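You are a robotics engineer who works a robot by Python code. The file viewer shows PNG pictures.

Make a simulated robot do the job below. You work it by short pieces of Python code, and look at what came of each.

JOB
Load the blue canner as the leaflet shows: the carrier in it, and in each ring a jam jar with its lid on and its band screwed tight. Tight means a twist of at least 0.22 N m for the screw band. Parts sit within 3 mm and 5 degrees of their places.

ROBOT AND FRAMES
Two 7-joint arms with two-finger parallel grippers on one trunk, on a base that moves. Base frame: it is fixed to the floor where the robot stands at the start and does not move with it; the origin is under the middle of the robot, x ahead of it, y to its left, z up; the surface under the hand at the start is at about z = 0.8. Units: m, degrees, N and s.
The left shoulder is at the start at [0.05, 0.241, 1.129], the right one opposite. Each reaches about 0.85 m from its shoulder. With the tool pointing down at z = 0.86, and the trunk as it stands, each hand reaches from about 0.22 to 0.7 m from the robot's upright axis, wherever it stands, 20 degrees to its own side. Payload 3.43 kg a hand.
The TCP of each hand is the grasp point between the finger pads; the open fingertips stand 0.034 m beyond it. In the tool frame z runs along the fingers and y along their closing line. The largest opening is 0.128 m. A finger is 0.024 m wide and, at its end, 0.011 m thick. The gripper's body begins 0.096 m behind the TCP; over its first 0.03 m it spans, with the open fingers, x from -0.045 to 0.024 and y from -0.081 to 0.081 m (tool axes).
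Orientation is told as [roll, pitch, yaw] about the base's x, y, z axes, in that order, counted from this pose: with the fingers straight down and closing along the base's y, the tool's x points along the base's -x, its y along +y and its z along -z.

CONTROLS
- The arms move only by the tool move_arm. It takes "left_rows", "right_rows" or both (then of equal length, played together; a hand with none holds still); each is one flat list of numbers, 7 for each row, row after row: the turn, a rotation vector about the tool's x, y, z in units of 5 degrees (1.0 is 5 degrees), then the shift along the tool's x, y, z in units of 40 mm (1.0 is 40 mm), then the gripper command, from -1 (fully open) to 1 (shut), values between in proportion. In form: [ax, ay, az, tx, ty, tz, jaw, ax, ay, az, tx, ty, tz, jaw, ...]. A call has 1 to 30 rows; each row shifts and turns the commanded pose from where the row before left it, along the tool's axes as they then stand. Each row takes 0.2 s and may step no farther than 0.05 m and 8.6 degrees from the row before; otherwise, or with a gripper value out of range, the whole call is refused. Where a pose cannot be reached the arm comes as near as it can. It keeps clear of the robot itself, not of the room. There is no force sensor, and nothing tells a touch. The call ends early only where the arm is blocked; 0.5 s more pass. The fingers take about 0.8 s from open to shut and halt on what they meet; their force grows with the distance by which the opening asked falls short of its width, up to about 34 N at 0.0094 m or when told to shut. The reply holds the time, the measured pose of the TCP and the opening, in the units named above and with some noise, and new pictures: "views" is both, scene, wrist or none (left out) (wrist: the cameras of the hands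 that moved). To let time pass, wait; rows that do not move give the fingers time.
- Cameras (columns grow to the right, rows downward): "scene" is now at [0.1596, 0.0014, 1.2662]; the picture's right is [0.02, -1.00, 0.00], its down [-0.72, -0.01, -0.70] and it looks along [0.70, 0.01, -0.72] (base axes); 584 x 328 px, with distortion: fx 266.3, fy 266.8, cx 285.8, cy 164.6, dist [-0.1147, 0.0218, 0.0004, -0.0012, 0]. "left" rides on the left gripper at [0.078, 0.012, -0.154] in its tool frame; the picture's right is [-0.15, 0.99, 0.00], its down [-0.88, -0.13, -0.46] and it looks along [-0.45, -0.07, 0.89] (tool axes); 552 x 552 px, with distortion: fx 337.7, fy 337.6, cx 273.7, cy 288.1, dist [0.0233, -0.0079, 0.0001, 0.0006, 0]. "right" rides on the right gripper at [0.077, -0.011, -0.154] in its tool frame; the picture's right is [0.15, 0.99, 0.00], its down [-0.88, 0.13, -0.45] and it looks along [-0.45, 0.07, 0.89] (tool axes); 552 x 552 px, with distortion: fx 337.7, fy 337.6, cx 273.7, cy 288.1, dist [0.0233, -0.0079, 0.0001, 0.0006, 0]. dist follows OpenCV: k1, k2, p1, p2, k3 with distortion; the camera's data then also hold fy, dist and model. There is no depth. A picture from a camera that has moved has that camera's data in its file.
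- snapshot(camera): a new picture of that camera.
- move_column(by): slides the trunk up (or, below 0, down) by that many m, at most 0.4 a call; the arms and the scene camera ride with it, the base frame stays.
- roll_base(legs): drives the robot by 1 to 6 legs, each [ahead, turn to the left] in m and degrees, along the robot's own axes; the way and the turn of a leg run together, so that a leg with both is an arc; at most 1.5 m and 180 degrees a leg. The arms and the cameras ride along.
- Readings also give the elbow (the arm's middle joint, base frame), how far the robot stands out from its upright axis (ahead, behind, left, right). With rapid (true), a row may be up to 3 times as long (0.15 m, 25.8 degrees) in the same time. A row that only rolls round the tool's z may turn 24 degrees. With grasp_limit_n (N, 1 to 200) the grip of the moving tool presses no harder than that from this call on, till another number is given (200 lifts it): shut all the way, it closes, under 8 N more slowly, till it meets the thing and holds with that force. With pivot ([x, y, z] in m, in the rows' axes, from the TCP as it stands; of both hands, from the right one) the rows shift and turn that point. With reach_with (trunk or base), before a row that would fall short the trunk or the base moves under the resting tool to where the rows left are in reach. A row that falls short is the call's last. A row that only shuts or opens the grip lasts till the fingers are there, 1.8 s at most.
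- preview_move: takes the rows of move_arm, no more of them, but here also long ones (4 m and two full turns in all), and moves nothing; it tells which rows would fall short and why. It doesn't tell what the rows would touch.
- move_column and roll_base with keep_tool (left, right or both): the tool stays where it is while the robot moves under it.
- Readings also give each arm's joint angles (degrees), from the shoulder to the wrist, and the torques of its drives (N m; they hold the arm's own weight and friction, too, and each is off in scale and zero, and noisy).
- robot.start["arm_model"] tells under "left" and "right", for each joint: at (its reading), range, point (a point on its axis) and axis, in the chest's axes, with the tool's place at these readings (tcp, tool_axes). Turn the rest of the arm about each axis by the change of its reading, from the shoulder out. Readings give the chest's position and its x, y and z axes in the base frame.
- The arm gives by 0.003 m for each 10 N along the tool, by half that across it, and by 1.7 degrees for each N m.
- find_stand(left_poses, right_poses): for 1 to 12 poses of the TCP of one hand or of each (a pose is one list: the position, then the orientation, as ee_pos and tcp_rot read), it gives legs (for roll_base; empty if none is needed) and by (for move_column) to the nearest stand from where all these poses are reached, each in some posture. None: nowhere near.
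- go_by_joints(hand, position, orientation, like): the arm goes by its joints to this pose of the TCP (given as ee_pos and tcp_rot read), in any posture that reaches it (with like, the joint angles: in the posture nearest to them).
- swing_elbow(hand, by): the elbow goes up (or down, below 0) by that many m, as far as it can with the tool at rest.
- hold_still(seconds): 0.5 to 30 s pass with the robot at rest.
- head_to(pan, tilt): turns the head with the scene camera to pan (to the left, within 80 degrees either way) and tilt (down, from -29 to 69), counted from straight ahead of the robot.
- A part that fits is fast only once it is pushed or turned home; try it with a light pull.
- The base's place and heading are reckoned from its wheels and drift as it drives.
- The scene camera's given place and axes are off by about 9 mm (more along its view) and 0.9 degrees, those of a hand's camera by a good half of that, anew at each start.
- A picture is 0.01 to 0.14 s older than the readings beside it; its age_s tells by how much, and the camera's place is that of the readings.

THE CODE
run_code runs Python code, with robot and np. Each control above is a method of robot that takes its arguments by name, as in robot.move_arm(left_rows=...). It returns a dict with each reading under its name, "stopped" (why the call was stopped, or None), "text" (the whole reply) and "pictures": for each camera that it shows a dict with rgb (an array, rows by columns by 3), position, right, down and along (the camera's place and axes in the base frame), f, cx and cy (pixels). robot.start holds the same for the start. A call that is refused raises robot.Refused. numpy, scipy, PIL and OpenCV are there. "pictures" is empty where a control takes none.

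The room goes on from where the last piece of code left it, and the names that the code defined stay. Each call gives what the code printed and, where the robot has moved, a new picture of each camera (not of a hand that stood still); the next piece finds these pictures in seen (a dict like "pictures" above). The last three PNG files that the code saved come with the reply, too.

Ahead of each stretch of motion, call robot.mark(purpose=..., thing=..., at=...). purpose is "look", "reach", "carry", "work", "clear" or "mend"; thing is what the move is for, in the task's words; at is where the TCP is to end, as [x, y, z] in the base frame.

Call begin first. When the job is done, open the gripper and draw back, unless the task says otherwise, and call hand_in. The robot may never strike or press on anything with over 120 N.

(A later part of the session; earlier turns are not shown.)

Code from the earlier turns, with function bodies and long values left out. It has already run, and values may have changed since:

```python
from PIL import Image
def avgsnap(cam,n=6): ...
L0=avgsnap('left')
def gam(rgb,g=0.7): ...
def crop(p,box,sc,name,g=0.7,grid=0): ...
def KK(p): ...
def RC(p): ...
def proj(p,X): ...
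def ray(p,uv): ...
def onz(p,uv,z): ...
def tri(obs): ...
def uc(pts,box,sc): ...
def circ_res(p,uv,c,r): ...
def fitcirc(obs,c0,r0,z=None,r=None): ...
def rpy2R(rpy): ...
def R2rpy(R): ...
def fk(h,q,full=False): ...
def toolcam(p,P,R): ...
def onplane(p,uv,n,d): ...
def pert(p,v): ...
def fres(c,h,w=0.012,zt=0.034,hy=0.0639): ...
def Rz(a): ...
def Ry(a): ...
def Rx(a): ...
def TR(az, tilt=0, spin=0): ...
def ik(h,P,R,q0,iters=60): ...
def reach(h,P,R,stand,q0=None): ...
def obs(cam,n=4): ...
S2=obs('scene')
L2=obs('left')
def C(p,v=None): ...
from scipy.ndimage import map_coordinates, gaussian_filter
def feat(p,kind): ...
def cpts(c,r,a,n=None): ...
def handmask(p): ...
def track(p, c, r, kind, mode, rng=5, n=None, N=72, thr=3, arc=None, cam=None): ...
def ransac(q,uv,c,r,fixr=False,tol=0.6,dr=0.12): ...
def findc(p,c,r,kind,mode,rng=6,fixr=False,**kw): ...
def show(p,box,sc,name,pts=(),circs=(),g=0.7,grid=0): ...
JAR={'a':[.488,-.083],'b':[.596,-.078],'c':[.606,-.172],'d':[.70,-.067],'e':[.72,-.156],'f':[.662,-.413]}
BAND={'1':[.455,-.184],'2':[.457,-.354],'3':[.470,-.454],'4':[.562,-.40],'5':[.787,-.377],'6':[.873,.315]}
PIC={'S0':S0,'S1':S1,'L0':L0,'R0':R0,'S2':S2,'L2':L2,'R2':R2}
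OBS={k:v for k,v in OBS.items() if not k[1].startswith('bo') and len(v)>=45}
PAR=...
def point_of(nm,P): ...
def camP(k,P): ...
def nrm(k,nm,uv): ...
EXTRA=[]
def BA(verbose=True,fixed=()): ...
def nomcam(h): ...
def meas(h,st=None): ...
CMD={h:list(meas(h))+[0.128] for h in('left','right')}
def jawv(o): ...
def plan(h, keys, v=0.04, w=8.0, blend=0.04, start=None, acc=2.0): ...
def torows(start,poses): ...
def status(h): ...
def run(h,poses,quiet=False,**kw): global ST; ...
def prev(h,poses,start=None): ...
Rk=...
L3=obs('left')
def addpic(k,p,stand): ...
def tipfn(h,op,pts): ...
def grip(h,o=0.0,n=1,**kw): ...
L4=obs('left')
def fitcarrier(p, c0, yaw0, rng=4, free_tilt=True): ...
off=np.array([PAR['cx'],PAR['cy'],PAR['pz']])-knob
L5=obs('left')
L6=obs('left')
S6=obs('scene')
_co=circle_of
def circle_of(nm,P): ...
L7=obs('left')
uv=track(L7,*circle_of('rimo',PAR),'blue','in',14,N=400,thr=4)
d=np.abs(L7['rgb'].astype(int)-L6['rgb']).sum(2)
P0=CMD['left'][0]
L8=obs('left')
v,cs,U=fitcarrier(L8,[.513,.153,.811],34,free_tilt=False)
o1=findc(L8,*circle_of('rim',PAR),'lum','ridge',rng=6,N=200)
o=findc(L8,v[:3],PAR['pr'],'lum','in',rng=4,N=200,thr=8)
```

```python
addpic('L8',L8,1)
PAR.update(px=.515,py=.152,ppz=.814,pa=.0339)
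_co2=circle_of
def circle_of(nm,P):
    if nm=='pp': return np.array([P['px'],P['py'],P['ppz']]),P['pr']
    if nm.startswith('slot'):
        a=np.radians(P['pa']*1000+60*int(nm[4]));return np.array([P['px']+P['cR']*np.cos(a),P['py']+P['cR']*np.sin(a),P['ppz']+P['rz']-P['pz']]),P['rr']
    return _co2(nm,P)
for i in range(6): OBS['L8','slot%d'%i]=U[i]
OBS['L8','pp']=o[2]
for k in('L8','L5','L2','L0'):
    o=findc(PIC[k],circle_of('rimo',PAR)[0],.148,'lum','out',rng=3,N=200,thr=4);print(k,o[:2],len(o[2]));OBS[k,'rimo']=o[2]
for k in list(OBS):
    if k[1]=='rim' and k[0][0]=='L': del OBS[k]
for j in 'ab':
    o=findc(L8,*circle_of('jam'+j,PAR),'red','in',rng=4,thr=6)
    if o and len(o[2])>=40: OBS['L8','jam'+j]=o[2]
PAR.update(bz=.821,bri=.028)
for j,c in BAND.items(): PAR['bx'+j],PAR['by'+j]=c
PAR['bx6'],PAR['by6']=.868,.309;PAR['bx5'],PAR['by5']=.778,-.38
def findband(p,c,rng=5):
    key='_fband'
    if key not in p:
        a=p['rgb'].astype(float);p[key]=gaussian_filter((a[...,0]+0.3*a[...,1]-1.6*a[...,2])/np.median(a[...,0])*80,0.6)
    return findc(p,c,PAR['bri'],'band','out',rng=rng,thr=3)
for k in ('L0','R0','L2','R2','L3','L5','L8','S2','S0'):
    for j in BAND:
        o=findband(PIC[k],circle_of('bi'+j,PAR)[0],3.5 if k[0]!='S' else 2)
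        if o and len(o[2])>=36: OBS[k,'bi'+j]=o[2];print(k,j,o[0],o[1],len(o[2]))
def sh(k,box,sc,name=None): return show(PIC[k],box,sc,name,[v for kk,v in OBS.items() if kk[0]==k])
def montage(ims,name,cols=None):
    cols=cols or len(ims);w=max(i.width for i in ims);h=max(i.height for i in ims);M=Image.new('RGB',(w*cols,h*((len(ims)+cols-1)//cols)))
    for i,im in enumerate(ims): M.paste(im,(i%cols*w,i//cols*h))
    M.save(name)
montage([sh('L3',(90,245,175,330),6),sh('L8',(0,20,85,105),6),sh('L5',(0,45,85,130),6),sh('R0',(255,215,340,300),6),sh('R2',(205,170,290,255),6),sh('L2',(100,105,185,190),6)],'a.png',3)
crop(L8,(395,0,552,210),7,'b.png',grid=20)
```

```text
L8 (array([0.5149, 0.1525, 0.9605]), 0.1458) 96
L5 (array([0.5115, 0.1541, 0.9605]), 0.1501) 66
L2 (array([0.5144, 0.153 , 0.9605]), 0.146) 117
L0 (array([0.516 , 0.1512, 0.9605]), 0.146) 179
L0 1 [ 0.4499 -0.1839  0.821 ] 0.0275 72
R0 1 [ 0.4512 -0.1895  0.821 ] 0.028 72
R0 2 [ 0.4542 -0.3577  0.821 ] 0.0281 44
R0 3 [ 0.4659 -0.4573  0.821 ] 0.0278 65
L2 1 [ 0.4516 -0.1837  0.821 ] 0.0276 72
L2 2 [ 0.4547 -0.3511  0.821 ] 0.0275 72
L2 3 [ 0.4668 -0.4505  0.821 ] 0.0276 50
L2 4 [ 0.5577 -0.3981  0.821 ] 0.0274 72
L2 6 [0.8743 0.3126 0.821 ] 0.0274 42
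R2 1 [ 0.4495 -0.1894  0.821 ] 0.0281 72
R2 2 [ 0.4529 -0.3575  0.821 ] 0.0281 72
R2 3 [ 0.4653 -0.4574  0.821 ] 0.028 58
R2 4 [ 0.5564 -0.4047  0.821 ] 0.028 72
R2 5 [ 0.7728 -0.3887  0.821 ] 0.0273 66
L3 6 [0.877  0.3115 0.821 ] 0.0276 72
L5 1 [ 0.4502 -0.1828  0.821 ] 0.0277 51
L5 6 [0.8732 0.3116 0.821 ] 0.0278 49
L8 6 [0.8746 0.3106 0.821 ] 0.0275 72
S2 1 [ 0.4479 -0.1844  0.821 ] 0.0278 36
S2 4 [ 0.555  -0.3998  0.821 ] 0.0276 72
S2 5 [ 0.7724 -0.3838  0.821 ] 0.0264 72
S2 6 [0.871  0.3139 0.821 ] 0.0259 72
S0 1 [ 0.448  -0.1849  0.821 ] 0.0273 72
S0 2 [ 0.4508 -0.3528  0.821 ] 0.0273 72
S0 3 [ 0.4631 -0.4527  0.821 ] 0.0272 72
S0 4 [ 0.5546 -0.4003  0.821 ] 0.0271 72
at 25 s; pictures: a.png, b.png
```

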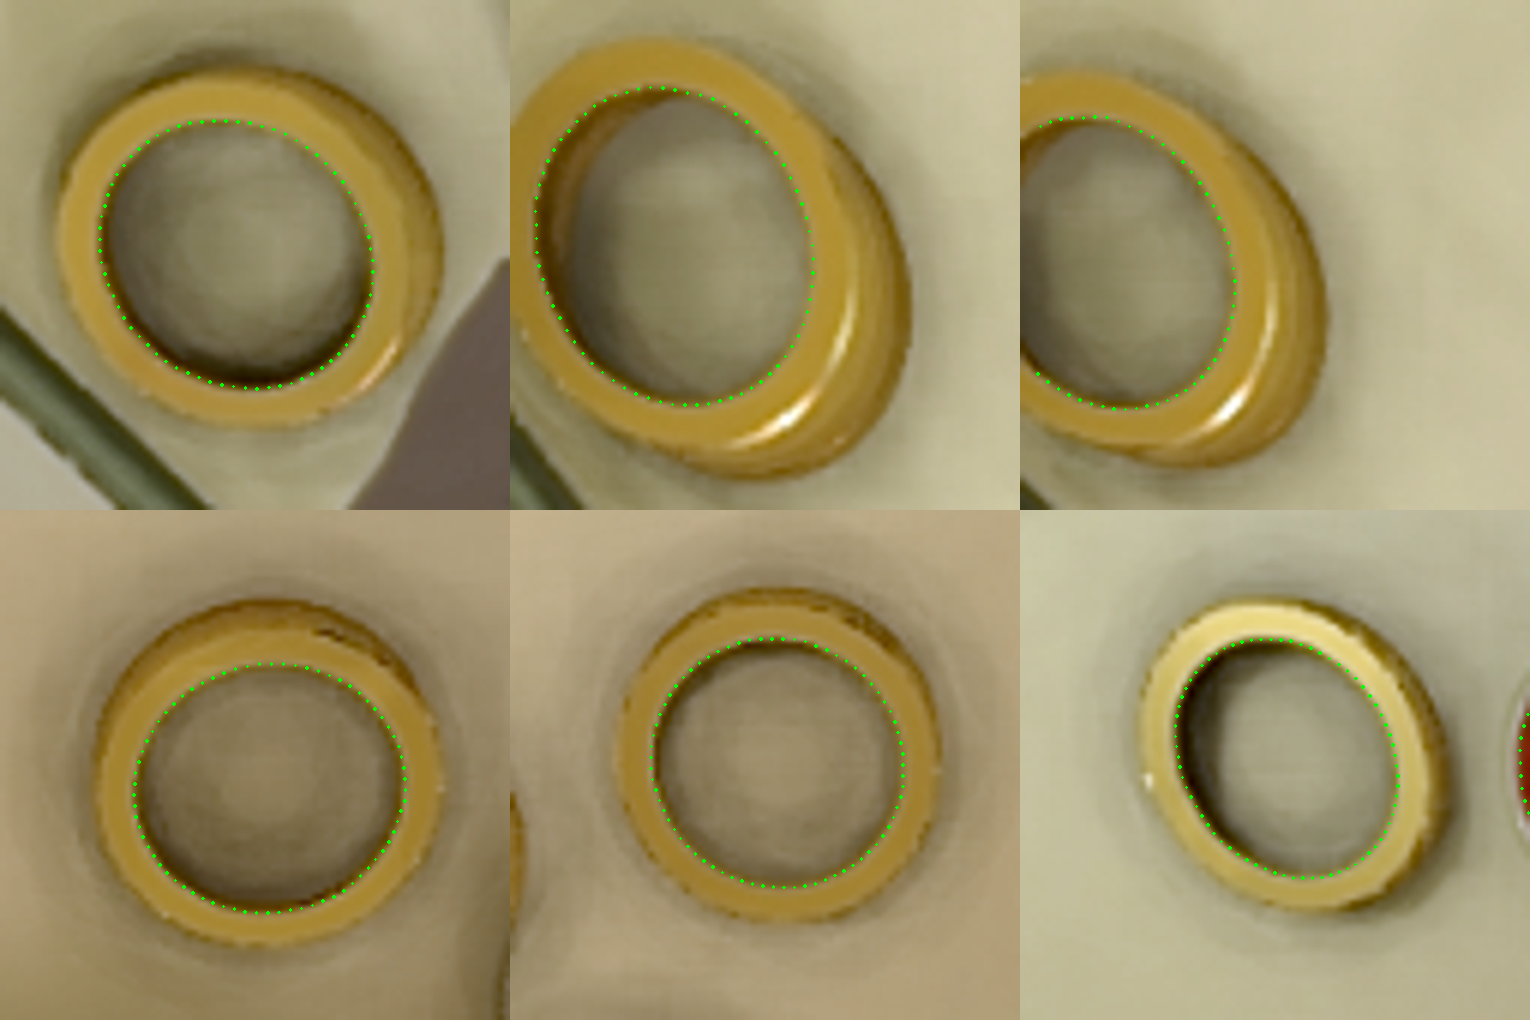

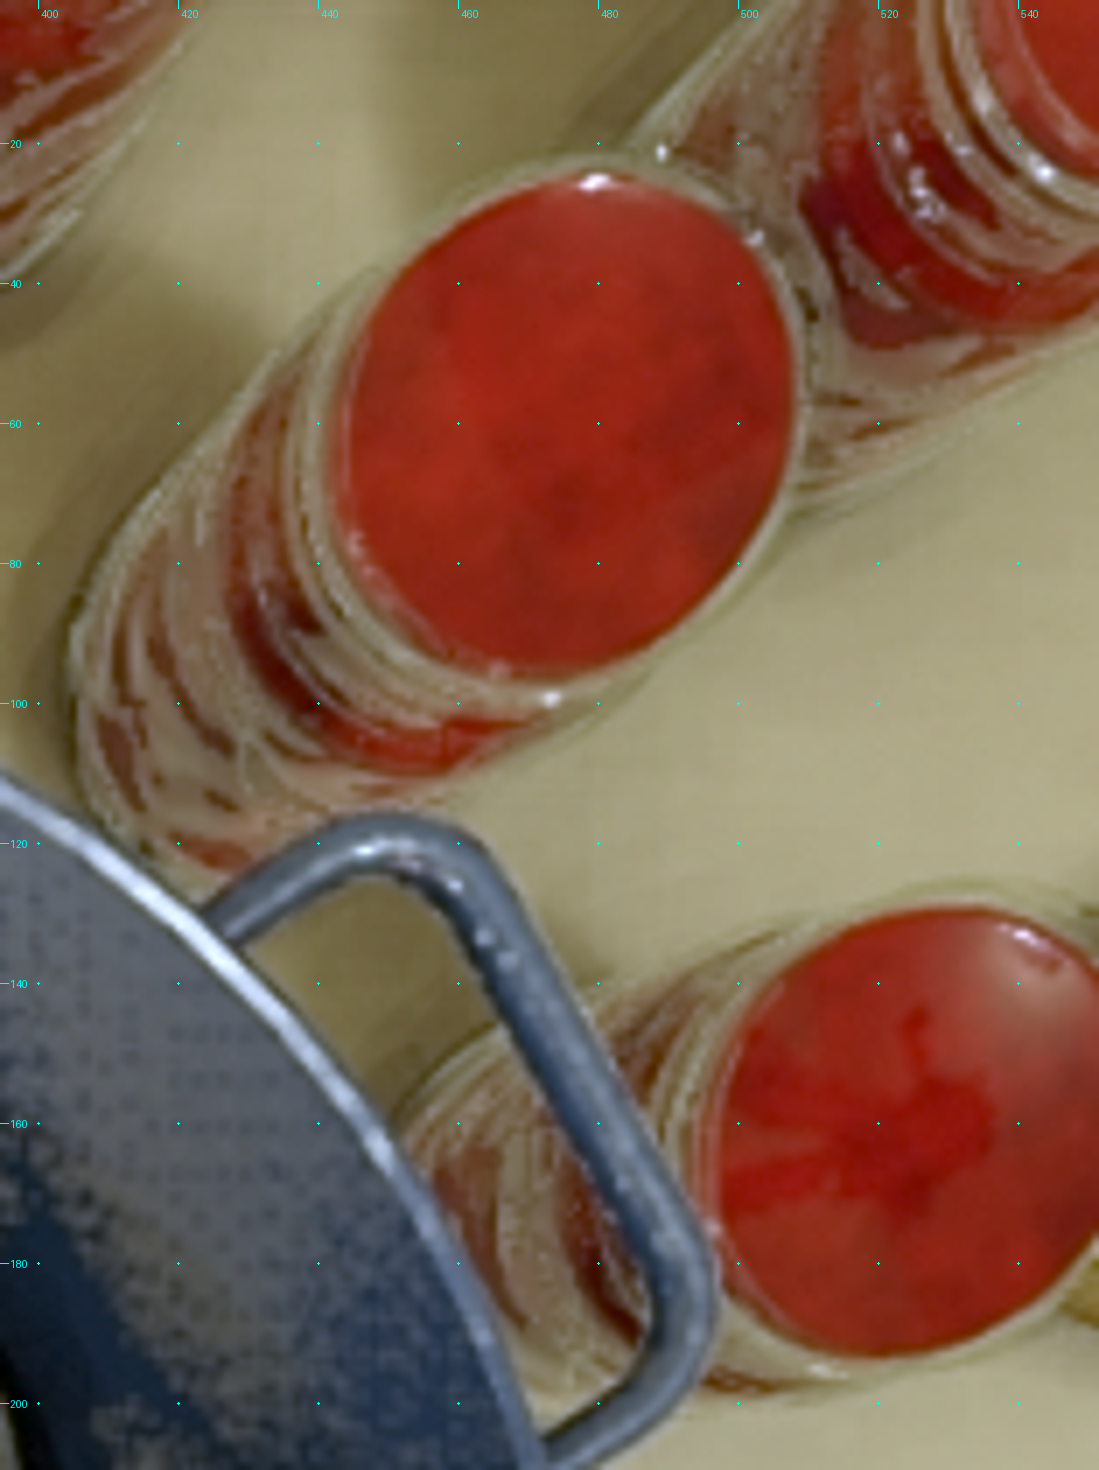

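```python
PAR['rimi']=.146
_co3=circle_of
def circle_of(nm,P):
    if nm=='rimi': return np.array([P['rimx'],P['rimy'],P['rimz']-0.0007]),P['rimi']
    return _co3(nm,P)
for k in('L8','L2','L0'): OBS[k,'rimi']=OBS.pop((k,'rimo'))
for k in list(OBS):
    if k[1].startswith('h6') or k==('L6','rimo'): del OBS[k]
for k in('h6x','h6y','h6z','h6a'): PAR.pop(k)
BA()
b6=np.array([PAR['bx6'],PAR['by6'],PAR['bz']])
# band's foot circle from the silhouettes
for k,pts,box in (('L8',[(910,320),(880,420),(800,472),(720,475),(895,230)],(-85,20)),('L3',[(442,260),(420,170),(350,95),(290,70)],(90,245))):
    uv=uc(pts,box,6);q=camP(k,PAR)
    print(k,[(z,np.round(np.linalg.norm(onz(q,uv,z)[:,:2]-b6[:2],axis=1),4)) for z in(.803,.806,.809)])
uv=uc([(650,38),(580,55),(730,55),(540,370)],(-85,20),6);print(np.linalg.norm(onz(camP('L8',PAR),uv,PAR['bz']-.001)[:,:2]-b6[:2],axis=1))
```

```text
jz=890.3(1.5) jr=29.6(0.1) rimx=513.7(0.4) rimy=153.0(0.4) rimz=960.5(1.5) rimr=148.9(0.3) cx=823.0(0.6) cy=114.6(0.5) kz=961.9(1.8) pz=806.7(1.7) cyaw=214.0(0.1) cR=93.2(0.2) rr=39.1(0.1) rz=827.2(1.7) pr=137.6(0.3) fw=11.6(0.1) fz=35.3(1.3) fy=65.0(0.2) jxa=491.1(0.5) jya=-87.3(0.5) jxb=597.9(0.4) jyb=-82.2(0.4) jxc=607.7(0.5) jyc=-175.7(0.5) jxd=710.5(0.5) jyd=-72.0(0.5) jxe=729.8(0.6) jye=-161.5(0.6) jxf=678.9(0.9) jyf=-433.6(0.9) scene0=-2.2(0.8) scene1=-2.0(1.1) scene2=-11.9(1.2) scene3=-3.0(1.3) scene4=-11.6(1.4) scene5=-2.5(1.5) left0=-6.3(0.2) left1=0.7(0.6) left2=7.4(1.3) left3=0.2(0.9) left4=0.6(0.9) left5=-3.2(1.1) right0=-3.5(0.3) right1=-4.3(0.7) right2=3.5(1.3) right3=-5.5(1.8) right4=2.4(1.8) right5=5.3(1.4) st0_0=-2.4(0.6) st0_1=0.4(0.7) st0_2=0.0(0.4) st0_3=3.4(1.3) rimo=149.2(0.3) px=514.9(0.5) py=152.6(0.4) ppz=811.7(1.8) pa=34.0(0.1) bz=814.6(1.6) bri=28.1(0.1) bx1=451.0(0.5) by1=-187.3(0.5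) bx2=454.3(0.7) by2=-357.5(0.7) bx3=466.8(0.7) by3=-458.7(0.9) bx4=559.1(0.7) by4=-405.5(0.8) bx5=778.8(1.0) by5=-389.6(0.9) bx6=878.3(0.8) by6=315.2(0.7) rimi=146.4(0.3)
{('S0', 'jama'): 2.8, ('S0', 'jamb'): 2.7, ('S0', 'jamc'): 5.4, ('S0', 'jamd'): 2.6, ('S0', 'jame'): 2.7, ('S0', 'rim'): 2.9, ('S1', 'jama'): 2.2, ('S1', 'rim'): 2.1, ('L0', 'jama'): 2.8, ('L0', 'jamd'): 2.3, ('S2', 'jama'): 2.3, ('S2', 'jamb'): 3.8, ('S2', 'jamc'): 4.4, ('S2', 'jamd'): 3.4, ('S2', 'jame'): 3.2, ('S2', 'jamf'): 3.8, ('S2', 'rim'): 2.9, ('L2', 'jama'): 2.3, ('L2', 'jamb'): 1.6, ('L2', 'jamc'): 2.1, ('L2', 'jamd'): 2.4, ('L2', 'jame'): 2.8, ('R2', 'jama'): 2.9, ('R2', 'jamf'): 1.8, ('L2', 'ring0'): 2.6, ('L2', 'ring1'): 1.8, ('L2', 'ring2'): 1.1, ('S2', 'ring1'): 2.2, ('S2', 'ring2'): 3.7, ('S2', 'ring3'): 3.3, ('L2', 'plate'): 5.6, ('L3', 'ring0'): 2.0, ('L3', 'ring1'): 1.6, ('L3', 'ring2'): 1.5, ('L3', 'ring3'): 0.9, ('L3', 'ring4'): 1.5, ('L3', 'ring5'): 2.5, ('L3', 'plate'): 1.7, ('L5', 'rimo'): 5.4, ('L4', 'jamd'): 3.2, ('L5', 'jama'): 2.8, ('L5', 'jamb'): 2.0, ('L8', 'slot0'): 1.6, ('L8', 'slot1'): 1.3, ('L8', 'slot2'): 1.4, ('L8', 'slot3'): 1.4, ('L8', 'slot4'): 2.1, ('L8', 'slot5'): 2.7, ('L8', 'pp'): 2.0, ('L8', 'jama'): 3.3, ('L8', 'jamb'): 3.4, ('L0', 'bi1'): 1.6, ('R0', 'bi1'): 2.1, ('R0', 'bi2'): 1.9, ('R0', 'bi3'): 1.5, ('L2', 'bi1'): 0.9, ('L2', 'bi2'): 1.1, ('L2', 'bi3'): 1.2, ('L2', 'bi4'): 2.0, ('L2', 'bi6'): 1.6, ('R2', 'bi1'): 2.6, ('R2', 'bi2'): 2.6, ('R2', 'bi3'): 1.9, ('R2', 'bi4'): 1.9, ('R2', 'bi5'): 2.6, ('L3', 'bi6'): 1.0, ('L5', 'bi1'): 2.5, ('L5', 'bi6'): 1.6, ('L8', 'bi6'): 1.7, ('S2', 'bi1'): 1.0, ('S2', 'bi4'): 1.6, ('S2', 'bi5'): 4.7, ('S2', 'bi6'): 5.9, ('S0', 'bi1'): 1.9, ('S0', 'bi2'): 1.9, ('S0', 'bi3'): 2.9, ('S0', 'bi4'): 2.7, ('L8', 'rimi'): 1.9, ('L2',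 'rimi'): 1.4, ('L0', 'rimi'): 1.8, ('L2', 'knob'): 1.3, ('S2', 'knob'): 0.5, ('S0', 'knob'): 0.4, ('L2', 'post'): 0.7, ('S2', 'post'): 0.7, ('L0', 'post'): 1.1, ('L3', 'knob'): 1.1, ('f', 'left'): 3.8, ('p', 'left'): 2.0, ('f', 'right'): 3.3, ('p', 'right'): 1.7, ('p', 'scene'): 1.8, ('p', 'f'): 1.1, ('p', 'st'): 1.0, ('p', 'pic'): 4.6, ('e', 0): 1.2, ('e', 1): 1.0}
L8 [(0.803, array([0.0399, 0.0406, 0.0386, 0.0374, 0.0388])), (0.806, array([0.0419, 0.0427, 0.0402, 0.0382, 0.0404])), (0.809, array([0.044 , 0.0448, 0.0418, 0.0391, 0.042 ]))]
L3 [(0.803, array([0.038 , 0.0382, 0.0382, 0.0379])), (0.806, array([0.0391, 0.0395, 0.0393, 0.0386])), (0.809, array([0.0402, 0.0408, 0.0404, 0.0394]))]
[0.0371 0.0372 0.0374 0.0379]
at 25 s; pictures: none, as the robot has not moved
```

```python
Rb=TR(40,28,180)
def bandgrasp(c,R,ztip=0.8045,fwd=0.004):
    z=R[:,2];hz=np.array([z[0],z[1],0]);st=np.linalg.norm(hz);hz=hz/st if st>1e-6 else hz
    tc=np.array([c[0],c[1],ztip+0.012*st])+hz*fwd
    return tc-z*0.034
g6=bandgrasp(b6,Rb);pre=g6-Rb[:,2]*0.03+[-.01,-.01,.06]
p1=plan('left',[([.72,.22,1.06],TR(10,22,180),.09),(pre,Rb,.092)])
prev('left',p1+plan('left',[(g6,)],start=p1[-1]))
robot.mark(purpose='reach',thing='screw band (far one)',at=g6.tolist())
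run('left',p1)
L9=obs('left');S9=obs('scene')
o=findband(L9,b6,6);print(o[:2],len(o[2]))
show(L9,(0,0,552,440),2,'a.png',[o[2]])
crop(S9,(130,20,330,200),6,'b.png')
```

```text
17 rows: every row is in reach
left t=28.4 pos [0.8483 0.2867 0.9282] rot [-0.1, 28.1, -140.2] open 0.0916 | err mm [-0.  -1.7  1.6] deg [ 0.1 -0.  -0.2] | q [103, 42, -125, 64, -99, 64, 82] tq [15.41, -0.67, 3.59, -2.57, -0.62, -0.3, -0.02]
(array([0.8782, 0.3163, 0.8146]), 0.0283) 72
at 28 s; pictures: scene, left, a.png, b.png
```

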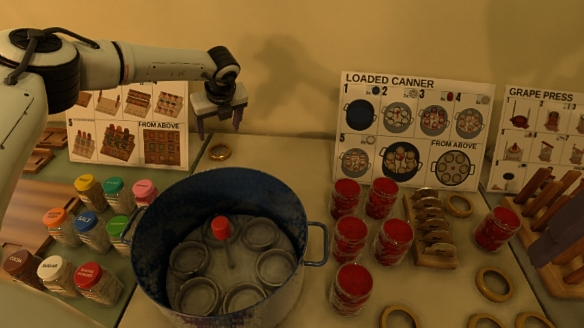

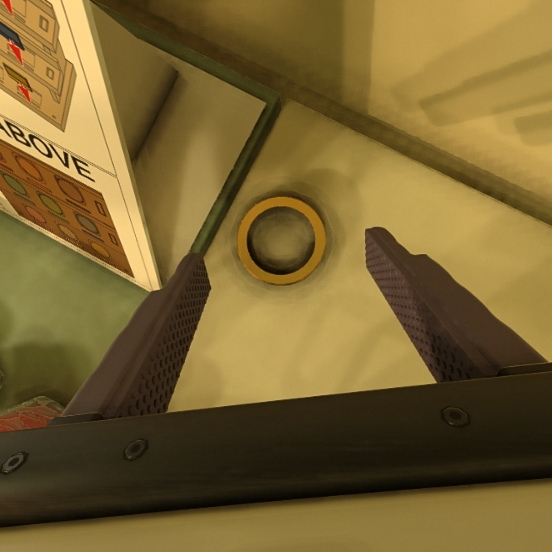

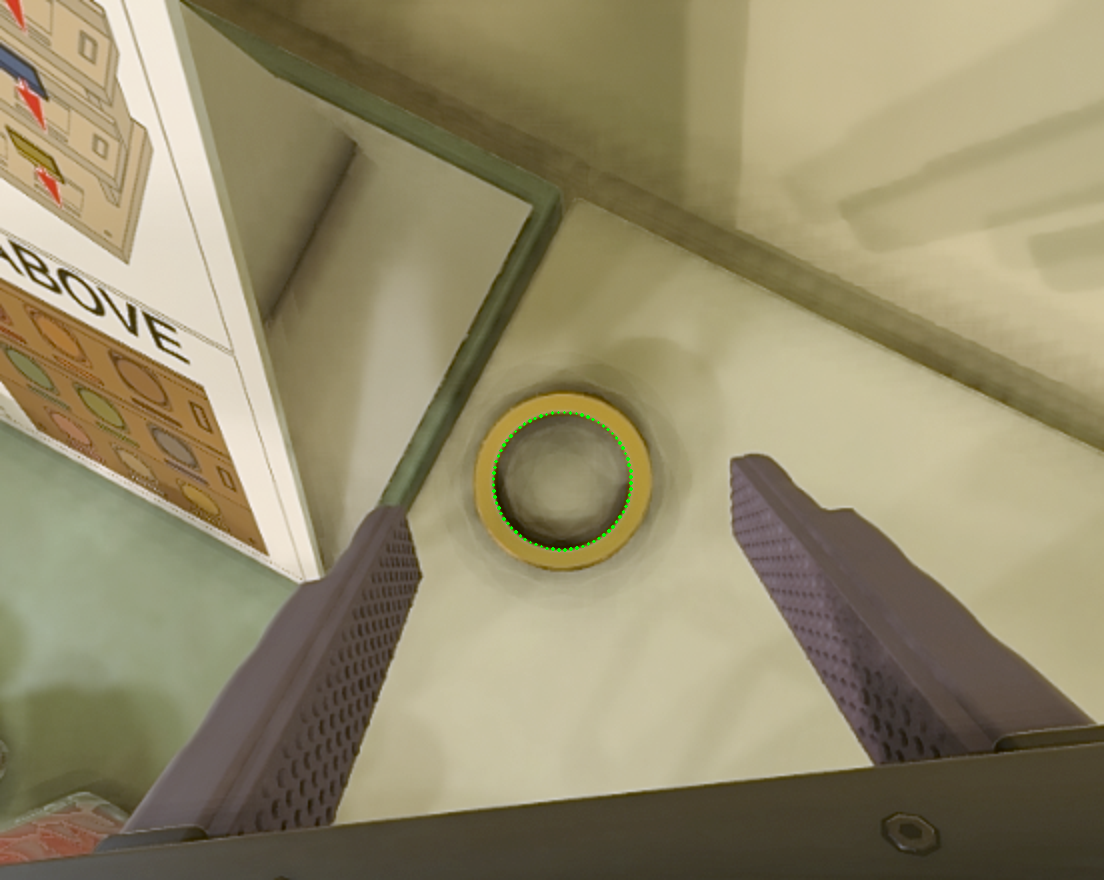

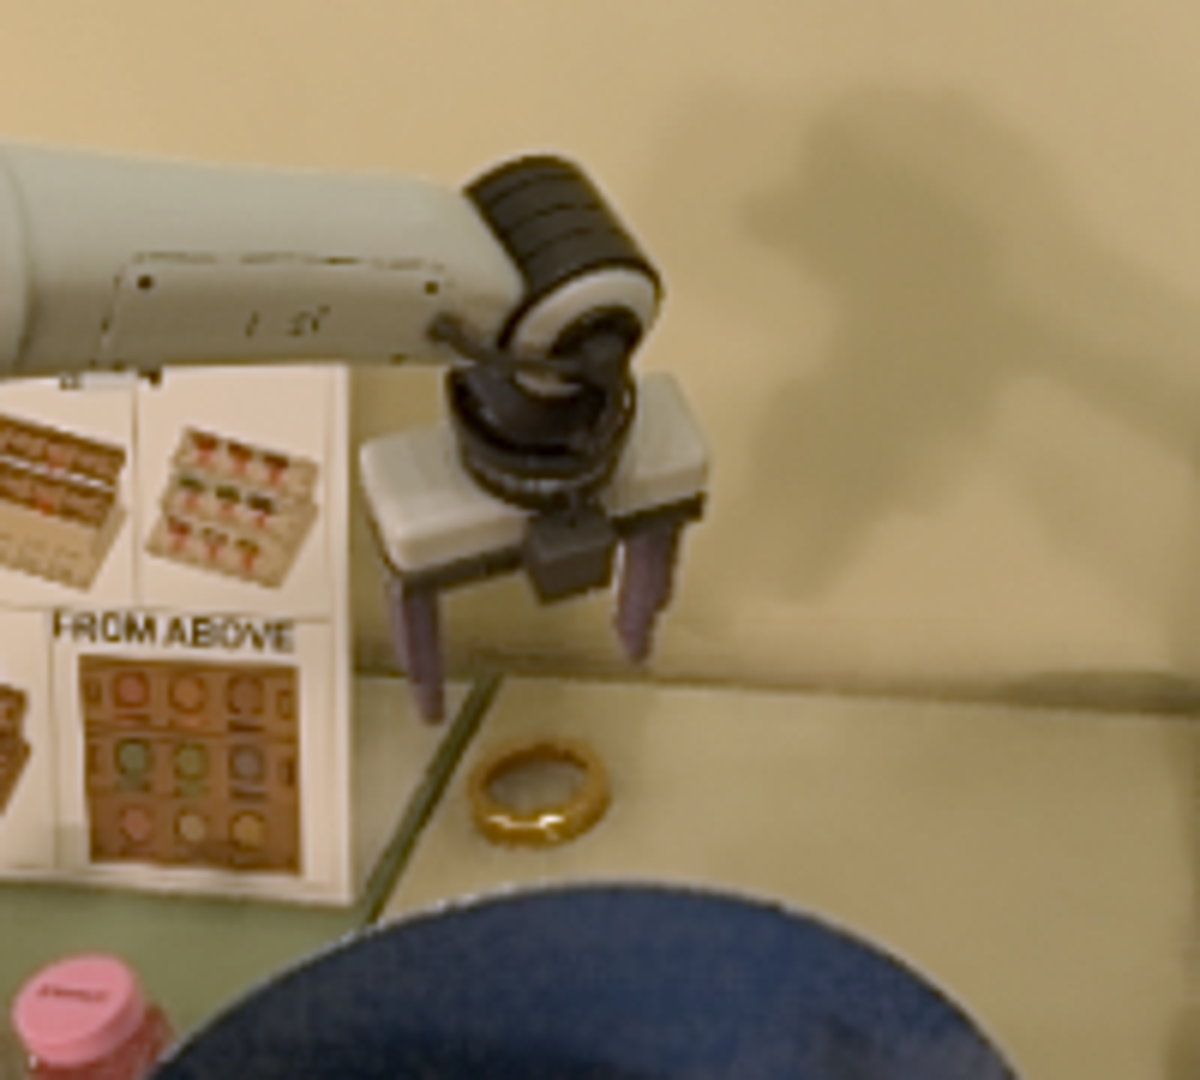

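```python
addpic('L9',L9,1);OBS['L9','bi6']=o[2]
def err(h): return meas(h)[0]-CMD[h][0]
g6=bandgrasp([.8782,.3161],Rb)
run('left',plan('left',[(g6+[-.004,-.003,.03]-err('left'),),(g6-err('left')*[1,.7,.7],)],v=0.025,blend=.015))
grip('left',0.0,grasp_limit_n=20)
L10=obs('left')
o=findband(L10,[.8782,.3161,.8155],8);print(o[:2],len(o[2]))
show(L10,(150,150,420,370),4,'a.png',[o[2]])
```

```text
left t=30.1 pos [0.8703 0.3086 0.8396] rot [-0.1, 28.1, -140.2] open 0.0916 | err mm [ 1.2 -1.   0.5] deg [ 0.1 -0.  -0.2] | q [89, 36, -123, 48, -97, 55, 76] tq [16.59, 0.55, 2.93, -2.38, -0.57, -0.35, -0.04]
left t=31.2 pos [0.8691 0.3092 0.8406] rot [-0.1, 28.1, -140.2] open 0.0729 | err mm [ 0.  -0.4  1.5] deg [ 0.1 -0.  -0.2] | q [89, 37, -123, 48, -97, 55, 76] tq [15.71, 0.64, 3.17, -3.02, -0.48, -0.27, -0.03]
(array([0.8774, 0.3159, 0.8155]), 0.0283) 72
at 31 s; pictures: scene, left, a.png
```

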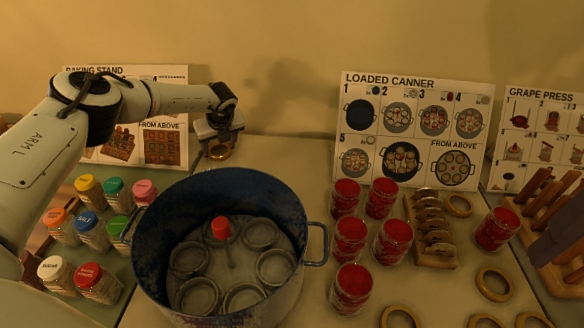

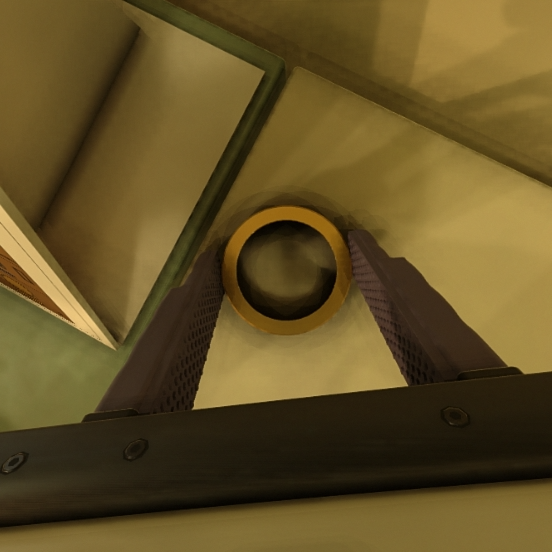

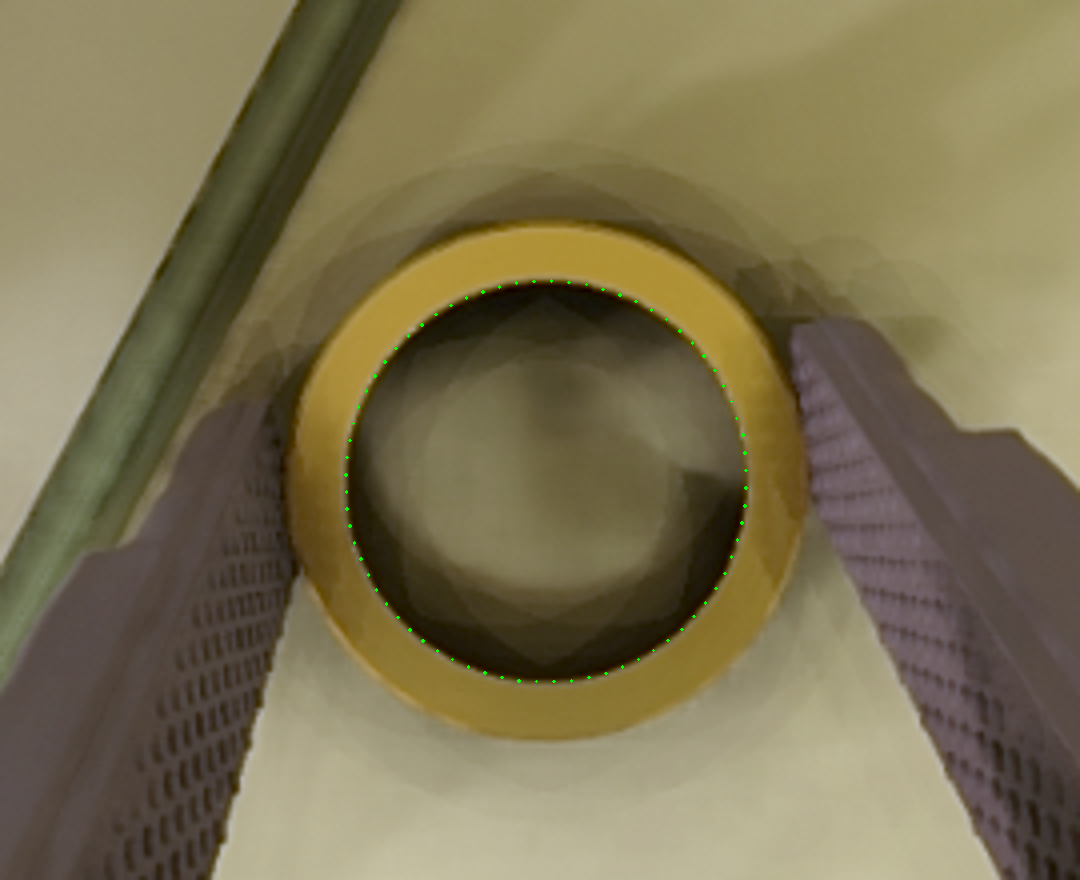

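```python
BAND_IN_L=meas('left')[1].T@(o[0]-meas('left')[0]);print(BAND_IN_L)
robot.mark(purpose='carry',thing='screw band (far one)',at=[.335,.53,1.08])
P0=CMD['left'][0]
p1=plan('left',[(P0+[-.005,-.005,.04],),(P0+[-.06,-.04,.17],),([.63,.28,1.08],)],v=0.035)
prev('left',p1)
run('left',p1)
ST=robot.roll_base(legs=[[0,37]]);print(ST['text'])
ST=robot.head_to(pan=-12,tilt=50)
for h in CMD: CMD[h][:2]=meas(h)
print(status('left'));print(status('right'))
S10=obs('scene');R10=obs('right');L11=obs('left')
cs=[circle_of(n,PAR) for n in ['rim']+['slot%d'%i for i in range(6)]+['jam'+j for j in JAR]+['bi%d'%i for i in range(1,6)]]
show(S10,(0,0,584,328),2.6,'a.png',circs=cs)
show(R10,(0,0,552,440),2.6,'b.png',circs=cs)
```

```text
[-0.0024  0.0002  0.0272]
13 rows: every row is in reach
left t=34.3 pos [0.6308 0.2803 1.0818] rot [-0.1, 28.1, -140.2] open 0.0729 | err mm [0.8 0.3 1.8] deg [ 0.1 -0.  -0.2] | q [132, 69, -118, 121, -99, 99, 100] tq [8.68, -5.37, 5.32, -2.38, -0.5, 0.15, -0.15]
time_s: 36.7
left_ee_pos: [0.363, 0.528, 1.0817]
left_tcp_rot: [0.1, 28.0, -103.7]
left_opening: 0.0729
left_joint angles: [132.1, 69.1, -117.3, 121.2, -99.1, 99.4, 100.4]
left_joint torques: [8.95, -4.88, 4.88, -1.6, -0.67, -0.11, -0.13]
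left_elbow: [0.064, 0.5406, 1.2658]
right_ee_pos: [0.5519, -0.0719, 1.1227]
right_tcp_rot: [0.1, 0.0, 21.9]
right_opening: 0.1278
right_joint angles: [98.2, 50.8, -65.8, 113.3, -71.7, 115.4, -112.2]
right_joint torques: [8.67, -1.33, 5.03, -0.63, 0.05, 0.02, -0.08]
right_elbow: [0.5304, -0.3416, 1.2286]
trunk travel left (down, up): [-0.358, 0.043]
robot x, y, heading: [0.1182, -0.0006, 21.9]
stands out: [0.479, 0.28, 0.593, 0.539]
chest position: [0.1189, -0.0008, 1.187]
chest axes: [[0.9275, 0.3737, 0.0], [-0.3737, 0.9275, -0.0002], [-0.0001, 0.0002, 1.0]]
head pan, tilt: [25.0, 42.0]
left t=38.1 pos [0.3629 0.528  1.0819] rot [0.1, 28.0, -103.6] open 0.0729 | err mm [0. 0. 0.] deg [0. 0. 0.] | q [132, 69, -117, 121, -99, 99, 100] tq [8.35, -5.4, 5.21, -2.49, -0.58, 0.06, -0.02]
right t=38.1 pos [ 0.552  -0.0719  1.1226] rot [0.2, 0.1, 22.0] open 0.1278 | err mm [0. 0. 0.] deg [0. 0. 0.] | q [98, 51, -66, 113, -72, 115, -112] tq [9.08, -2.17, 5.08, -0.65, 0.06, 0.09, -0.07]
at 38 s; pictures: scene, right, left, a.png, b.png
```

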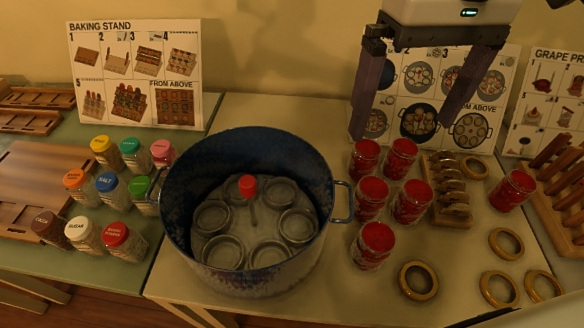

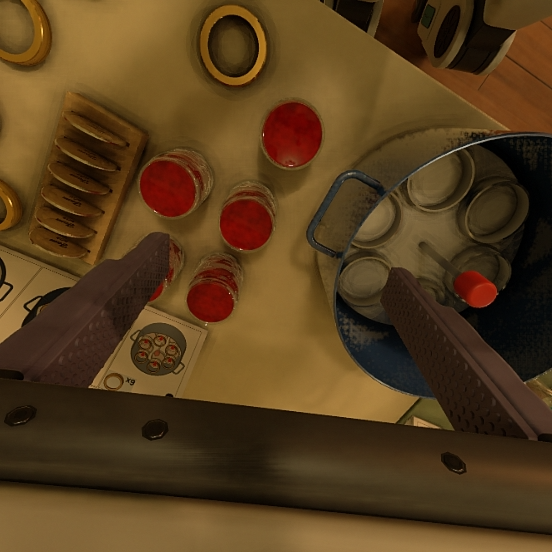

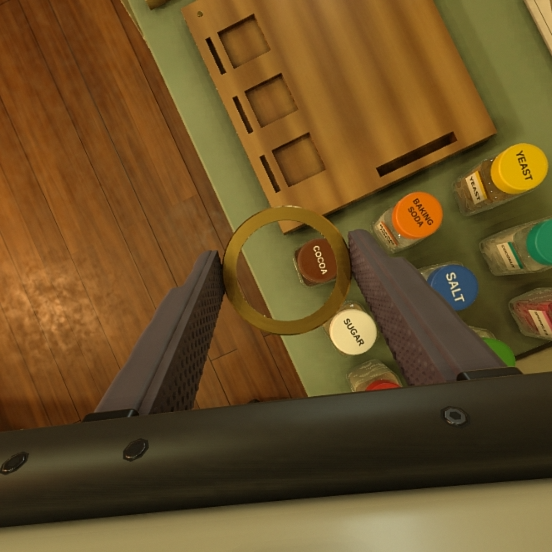

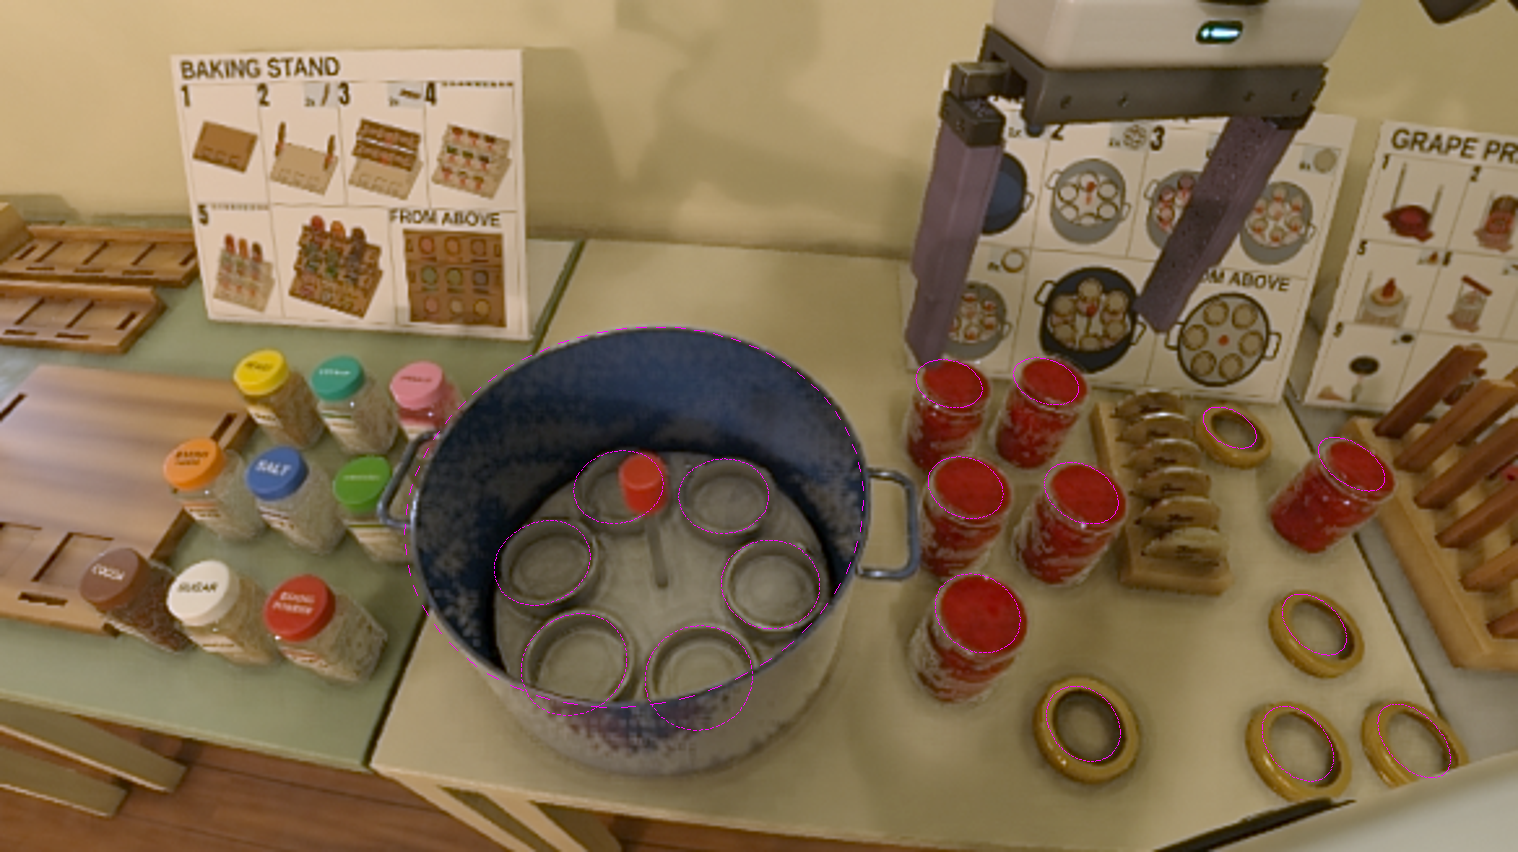

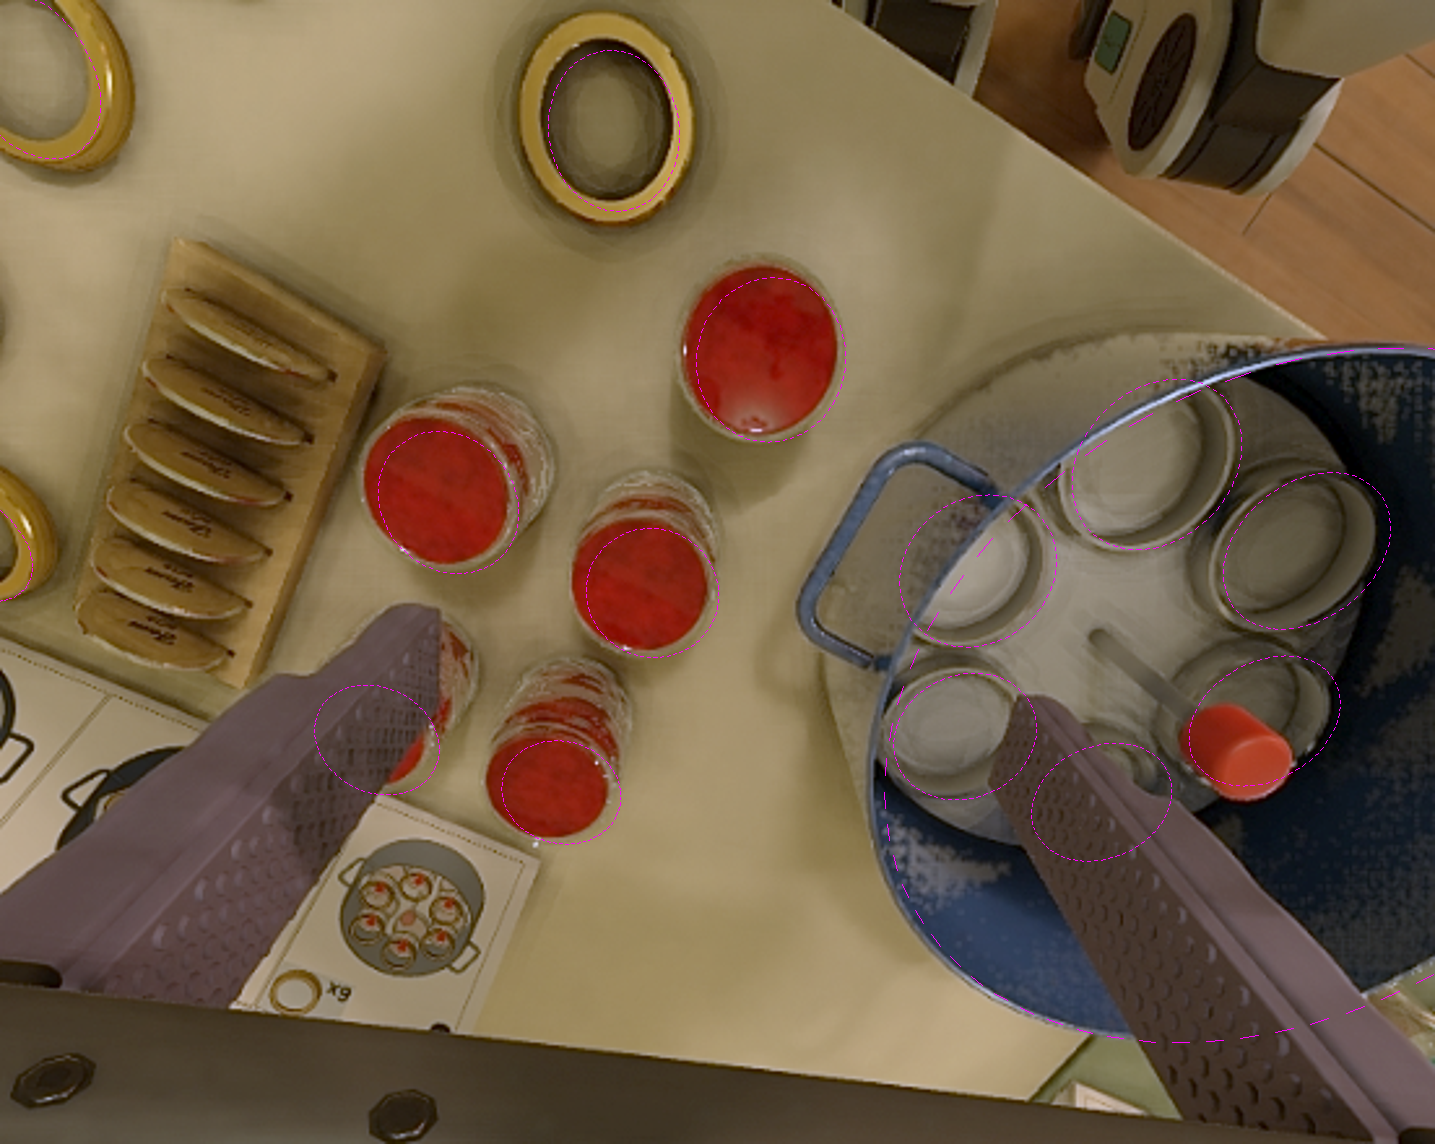

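```python
addpic('R10',R10,2);addpic('S10',S10,2)
for i in range(4): PAR['st1_%d'%i]=0.
def autoobs(k,names,rng=6,verbose=True,shift=(0,0,0)):
    p=PIC[k]
    for nm in names:
        c,r=circle_of(nm,PAR);c=c+shift;u=proj(C(p),c)[0]
        if nm!='rimi' and not(0<u[0]<p['rgb'].shape[1] and 0<u[1]<p['rgb'].shape[0]): continue
        if nm.startswith('jam'): o=findc(p,c,r,'red','in',rng=rng,thr=6);m=45
        elif nm.startswith('bi'): o=findband(p,c,rng);m=40
        elif nm.startswith('slot'): o=findc(p,c,r,'lum','ridge',rng=min(rng,4),thr=1.5);m=40
        elif nm=='rimi': o=findc(p,c,r,'lum','out',rng=rng,N=200,thr=4);m=50
        if o and len(o[2])>=m and abs(o[1]/r-1)<.04:
            OBS[k,nm]=o[2]
            if verbose: print(k,nm,np.round((o[0]-c)[:2]*1000,1),o[1],len(o[2]))
SL=['slot%d'%i for i in range(6)]
autoobs('R10',['jam'+j for j in 'abcd']+['bi1','bi4','slot2','slot3','slot5','rimi'],shift=np.array([-.001,-.004,0]))
autoobs('S10',['jam'+j for j in 'abc']+['bi1','bi2','bi4','slot1','slot2','slot4','rimi'],rng=3,shift=np.array([0,-.002,0]))
BA()
```

```text
R10 jama [ 0.4 -1.3] 0.0301 70
R10 jamb [ 0.5 -2.8] 0.0298 67
R10 jamc [-1.1 -2.4] 0.03 71
R10 jamd [ 0.8 -4.2] 0.0299 55
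R10 bi1 [-0.7 -0.5] 0.0283 72
R10 slot2 [ 5.2 -2.1] 0.0378 62
R10 slot3 [ 2.8 -0.9] 0.0392 55
R10 slot5 [ 1.5 -3.8] 0.0376 45
R10 rimi [ 3.8 -2.7] 0.1461 82
S10 jama [-1.2 -2.7] 0.0293 69
S10 jamb [ 0.1 -4. ] 0.0289 60
S10 jamc [-2.2 -3.9] 0.0292 59
S10 bi1 [-2.9 -2. ] 0.0281 72
S10 bi2 [-4.8 -2.3] 0.0282 72
S10 bi4 [-5.5 -3.5] 0.0279 72
S10 slot1 [ 2.2 -3.6] 0.0381 60
S10 slot2 [ 1.9 -1.2] 0.0391 59
S10 slot4 [ 0.2 -2.5] 0.0391 62
S10 rimi [ 1.8 -2.8] 0.147 148
jz=891.5(1.3) jr=29.6(0.1) rimx=515.6(0.7) rimy=148.5(0.6) rimz=961.2(1.3) rimr=148.9(0.3) cx=824.1(0.8) cy=106.4(0.8) kz=963.1(1.7) pz=808.1(1.6) cyaw=213.3(0.1) cR=93.0(0.1) rr=39.0(0.1) rz=828.7(1.4) pr=137.5(0.3) fw=11.6(0.1) fz=34.2(1.0) fy=65.0(0.2) jxa=490.1(0.6) jya=-91.5(0.6) jxb=597.0(0.6) jyb=-87.7(0.6) jxc=605.5(0.7) jyc=-181.0(0.6) jxd=709.8(0.7) jyd=-78.8(0.7) jxe=727.9(0.8) jye=-168.3(0.7) jxf=673.9(1.1) jyf=-439.7(0.9) scene0=-2.3(0.7) scene1=-2.2(0.9) scene2=-12.1(1.0) scene3=-4.1(1.2) scene4=-11.4(1.3) scene5=-1.7(1.3) left0=-6.4(0.2) left1=1.1(0.5) left2=6.6(1.1) left3=0.5(0.9) left4=0.2(0.9) left5=-2.9(1.0) right0=-3.8(0.3) right1=-3.9(0.5) right2=2.6(1.1) right3=-5.1(1.4) right4=0.3(1.5) right5=5.8(1.3) st0_0=-2.5(0.7) st0_1=0.1(0.8) st0_2=0.1(0.4) st0_3=-7.7(1.6) rimo=149.3(0.3) px=516.6(0.7) py=148.1(0.6) ppz=812.3(1.5) pa=33.3(0.1) bz=815.9(1.4) bri=28.1(0.1) bx1=449.0(0.7) by1=-190.9(0.6) bx2=450.4(0.9) by2=-361.1(0.7) bx3=461.7(1.0) by3=-462.2(0.9) bx4=554.6(0.9) by4=-410.1(0.8) bx5=774.4(1.1) by5=-396.7(1.0) bx6=881.7(0.9) by6=306.2(1.0) rimi=146.7(0.2) st1_0=0.2(0.6) st1_1=0.0(0.8) st1_2=-0.1(0.4) st1_3=-12.1(1.5)
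{('S0', 'jama'): 3.1, ('S0', 'jamb'): 3.0, ('S0', 'jamc'): 5.6, ('S0', 'jamd'): 2.7, ('S0', 'jame'): 2.7, ('S0', 'rim'): 3.3, ('S1', 'jama'): 2.3, ('S1', 'rim'): 2.1, ('L0', 'jama'): 3.0, ('L0', 'jamd'): 2.4, ('S2', 'jama'): 2.5, ('S2', 'jamb'): 3.9, ('S2', 'jamc'): 4.7, ('S2', 'jamd'): 3.5, ('S2', 'jame'): 3.2, ('S2', 'jamf'): 3.9, ('S2', 'rim'): 3.1, ('L2', 'jama'): 2.2, ('L2', 'jamb'): 1.6, ('L2', 'jamc'): 2.1, ('L2', 'jamd'): 2.5, ('L2', 'jame'): 3.0, ('R2', 'jama'): 2.8, ('R2', 'jamf'): 1.6, ('L2', 'ring0'): 2.7, ('L2', 'ring1'): 1.6, ('L2', 'ring2'): 1.0, ('S2', 'ring1'): 2.1, ('S2', 'ring2'): 3.8, ('S2', 'ring3'): 3.2, ('L2', 'plate'): 5.4, ('L3', 'ring0'): 2.0, ('L3', 'ring1'): 1.5, ('L3', 'ring2'): 1.6, ('L3', 'ring3'): 0.8, ('L3', 'ring4'): 1.5, ('L3', 'ring5'): 2.7, ('L3', 'plate'): 1.9, ('L5', 'rimo'): 5.5, ('L4', 'jamd'): 2.9, ('L5', 'jama'): 2.6, ('L5', 'jamb'): 1.7, ('L8', 'slot0'): 2.4, ('L8', 'slot1'): 1.8, ('L8', 'slot2'): 2.2, ('L8', 'slot3'): 1.7, ('L8', 'slot4'): 3.3, ('L8', 'slot5'): 3.3, ('L8', 'pp'): 1.7, ('L8', 'jama'): 3.1, ('L8', 'jamb'): 3.1, ('L0', 'bi1'): 1.7, ('R0', 'bi1'): 2.1, ('R0', 'bi2'): 1.8, ('R0', 'bi3'): 1.4, ('L2', 'bi1'): 1.0, ('L2', 'bi2'): 1.2, ('L2', 'bi3'): 1.3, ('L2', 'bi4'): 2.1, ('L2', 'bi6'): 1.7, ('R2', 'bi1'): 2.5, ('R2', 'bi2'): 2.4, ('R2', 'bi3'): 1.7, ('R2', 'bi4'): 1.8, ('R2', 'bi5'): 2.7, ('L3', 'bi6'): 1.0, ('L5', 'bi1'): 2.4, ('L5', 'bi6'): 1.6, ('L8', 'bi6'): 1.9, ('S2', 'bi1'): 1.0, ('S2', 'bi4'): 1.5, ('S2', 'bi5'): 4.8, ('S2', 'bi6'): 5.9, ('S0', 'bi1'): 2.0, ('S0', 'bi2'): 2.0, ('S0', 'bi3'): 2.9, ('S0', 'bi4'): 2.9, ('L8', 'rimi'): 2.0, ('L2', 'rimi'): 1.5, ('L0', 'rimi'): 1.8, ('L9', 'bi6'): 1.5, ('R10', 'jama'): 4.0, ('R10', 'jamb'): 2.4, ('R10', 'jamc'): 3.0, ('R10', 'jamd'): 2.0, ('R10', 'bi1'): 2.4, ('R10',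 'slot2'): 7.3, ('R10', 'slot3'): 3.4, ('R10', 'slot5'): 8.3, ('R10', 'rimi'): 2.8, ('S10', 'jama'): 3.0, ('S10', 'jamb'): 4.5, ('S10', 'jamc'): 2.7, ('S10', 'bi1'): 1.2, ('S10', 'bi2'): 1.7, ('S10', 'bi4'): 1.3, ('S10', 'slot1'): 4.9, ('S10', 'slot2'): 2.2, ('S10', 'slot4'): 1.7, ('S10', 'rimi'): 2.5, ('L2', 'knob'): 1.2, ('S2', 'knob'): 0.6, ('S0', 'knob'): 0.4, ('L2', 'post'): 0.7, ('S2', 'post'): 0.7, ('L0', 'post'): 1.3, ('L3', 'knob'): 0.9, ('f', 'left'): 3.8, ('p', 'left'): 1.9, ('f', 'right'): 3.6, ('p', 'right'): 1.6, ('p', 'scene'): 1.9, ('p', 'f'): 0.7, ('p', 'st'): 3.7, ('p', 'pic'): 4.9, ('e', 0): 1.2, ('e', 1): 1.1}
at 38 s; pictures: none, as the robot has not moved
```

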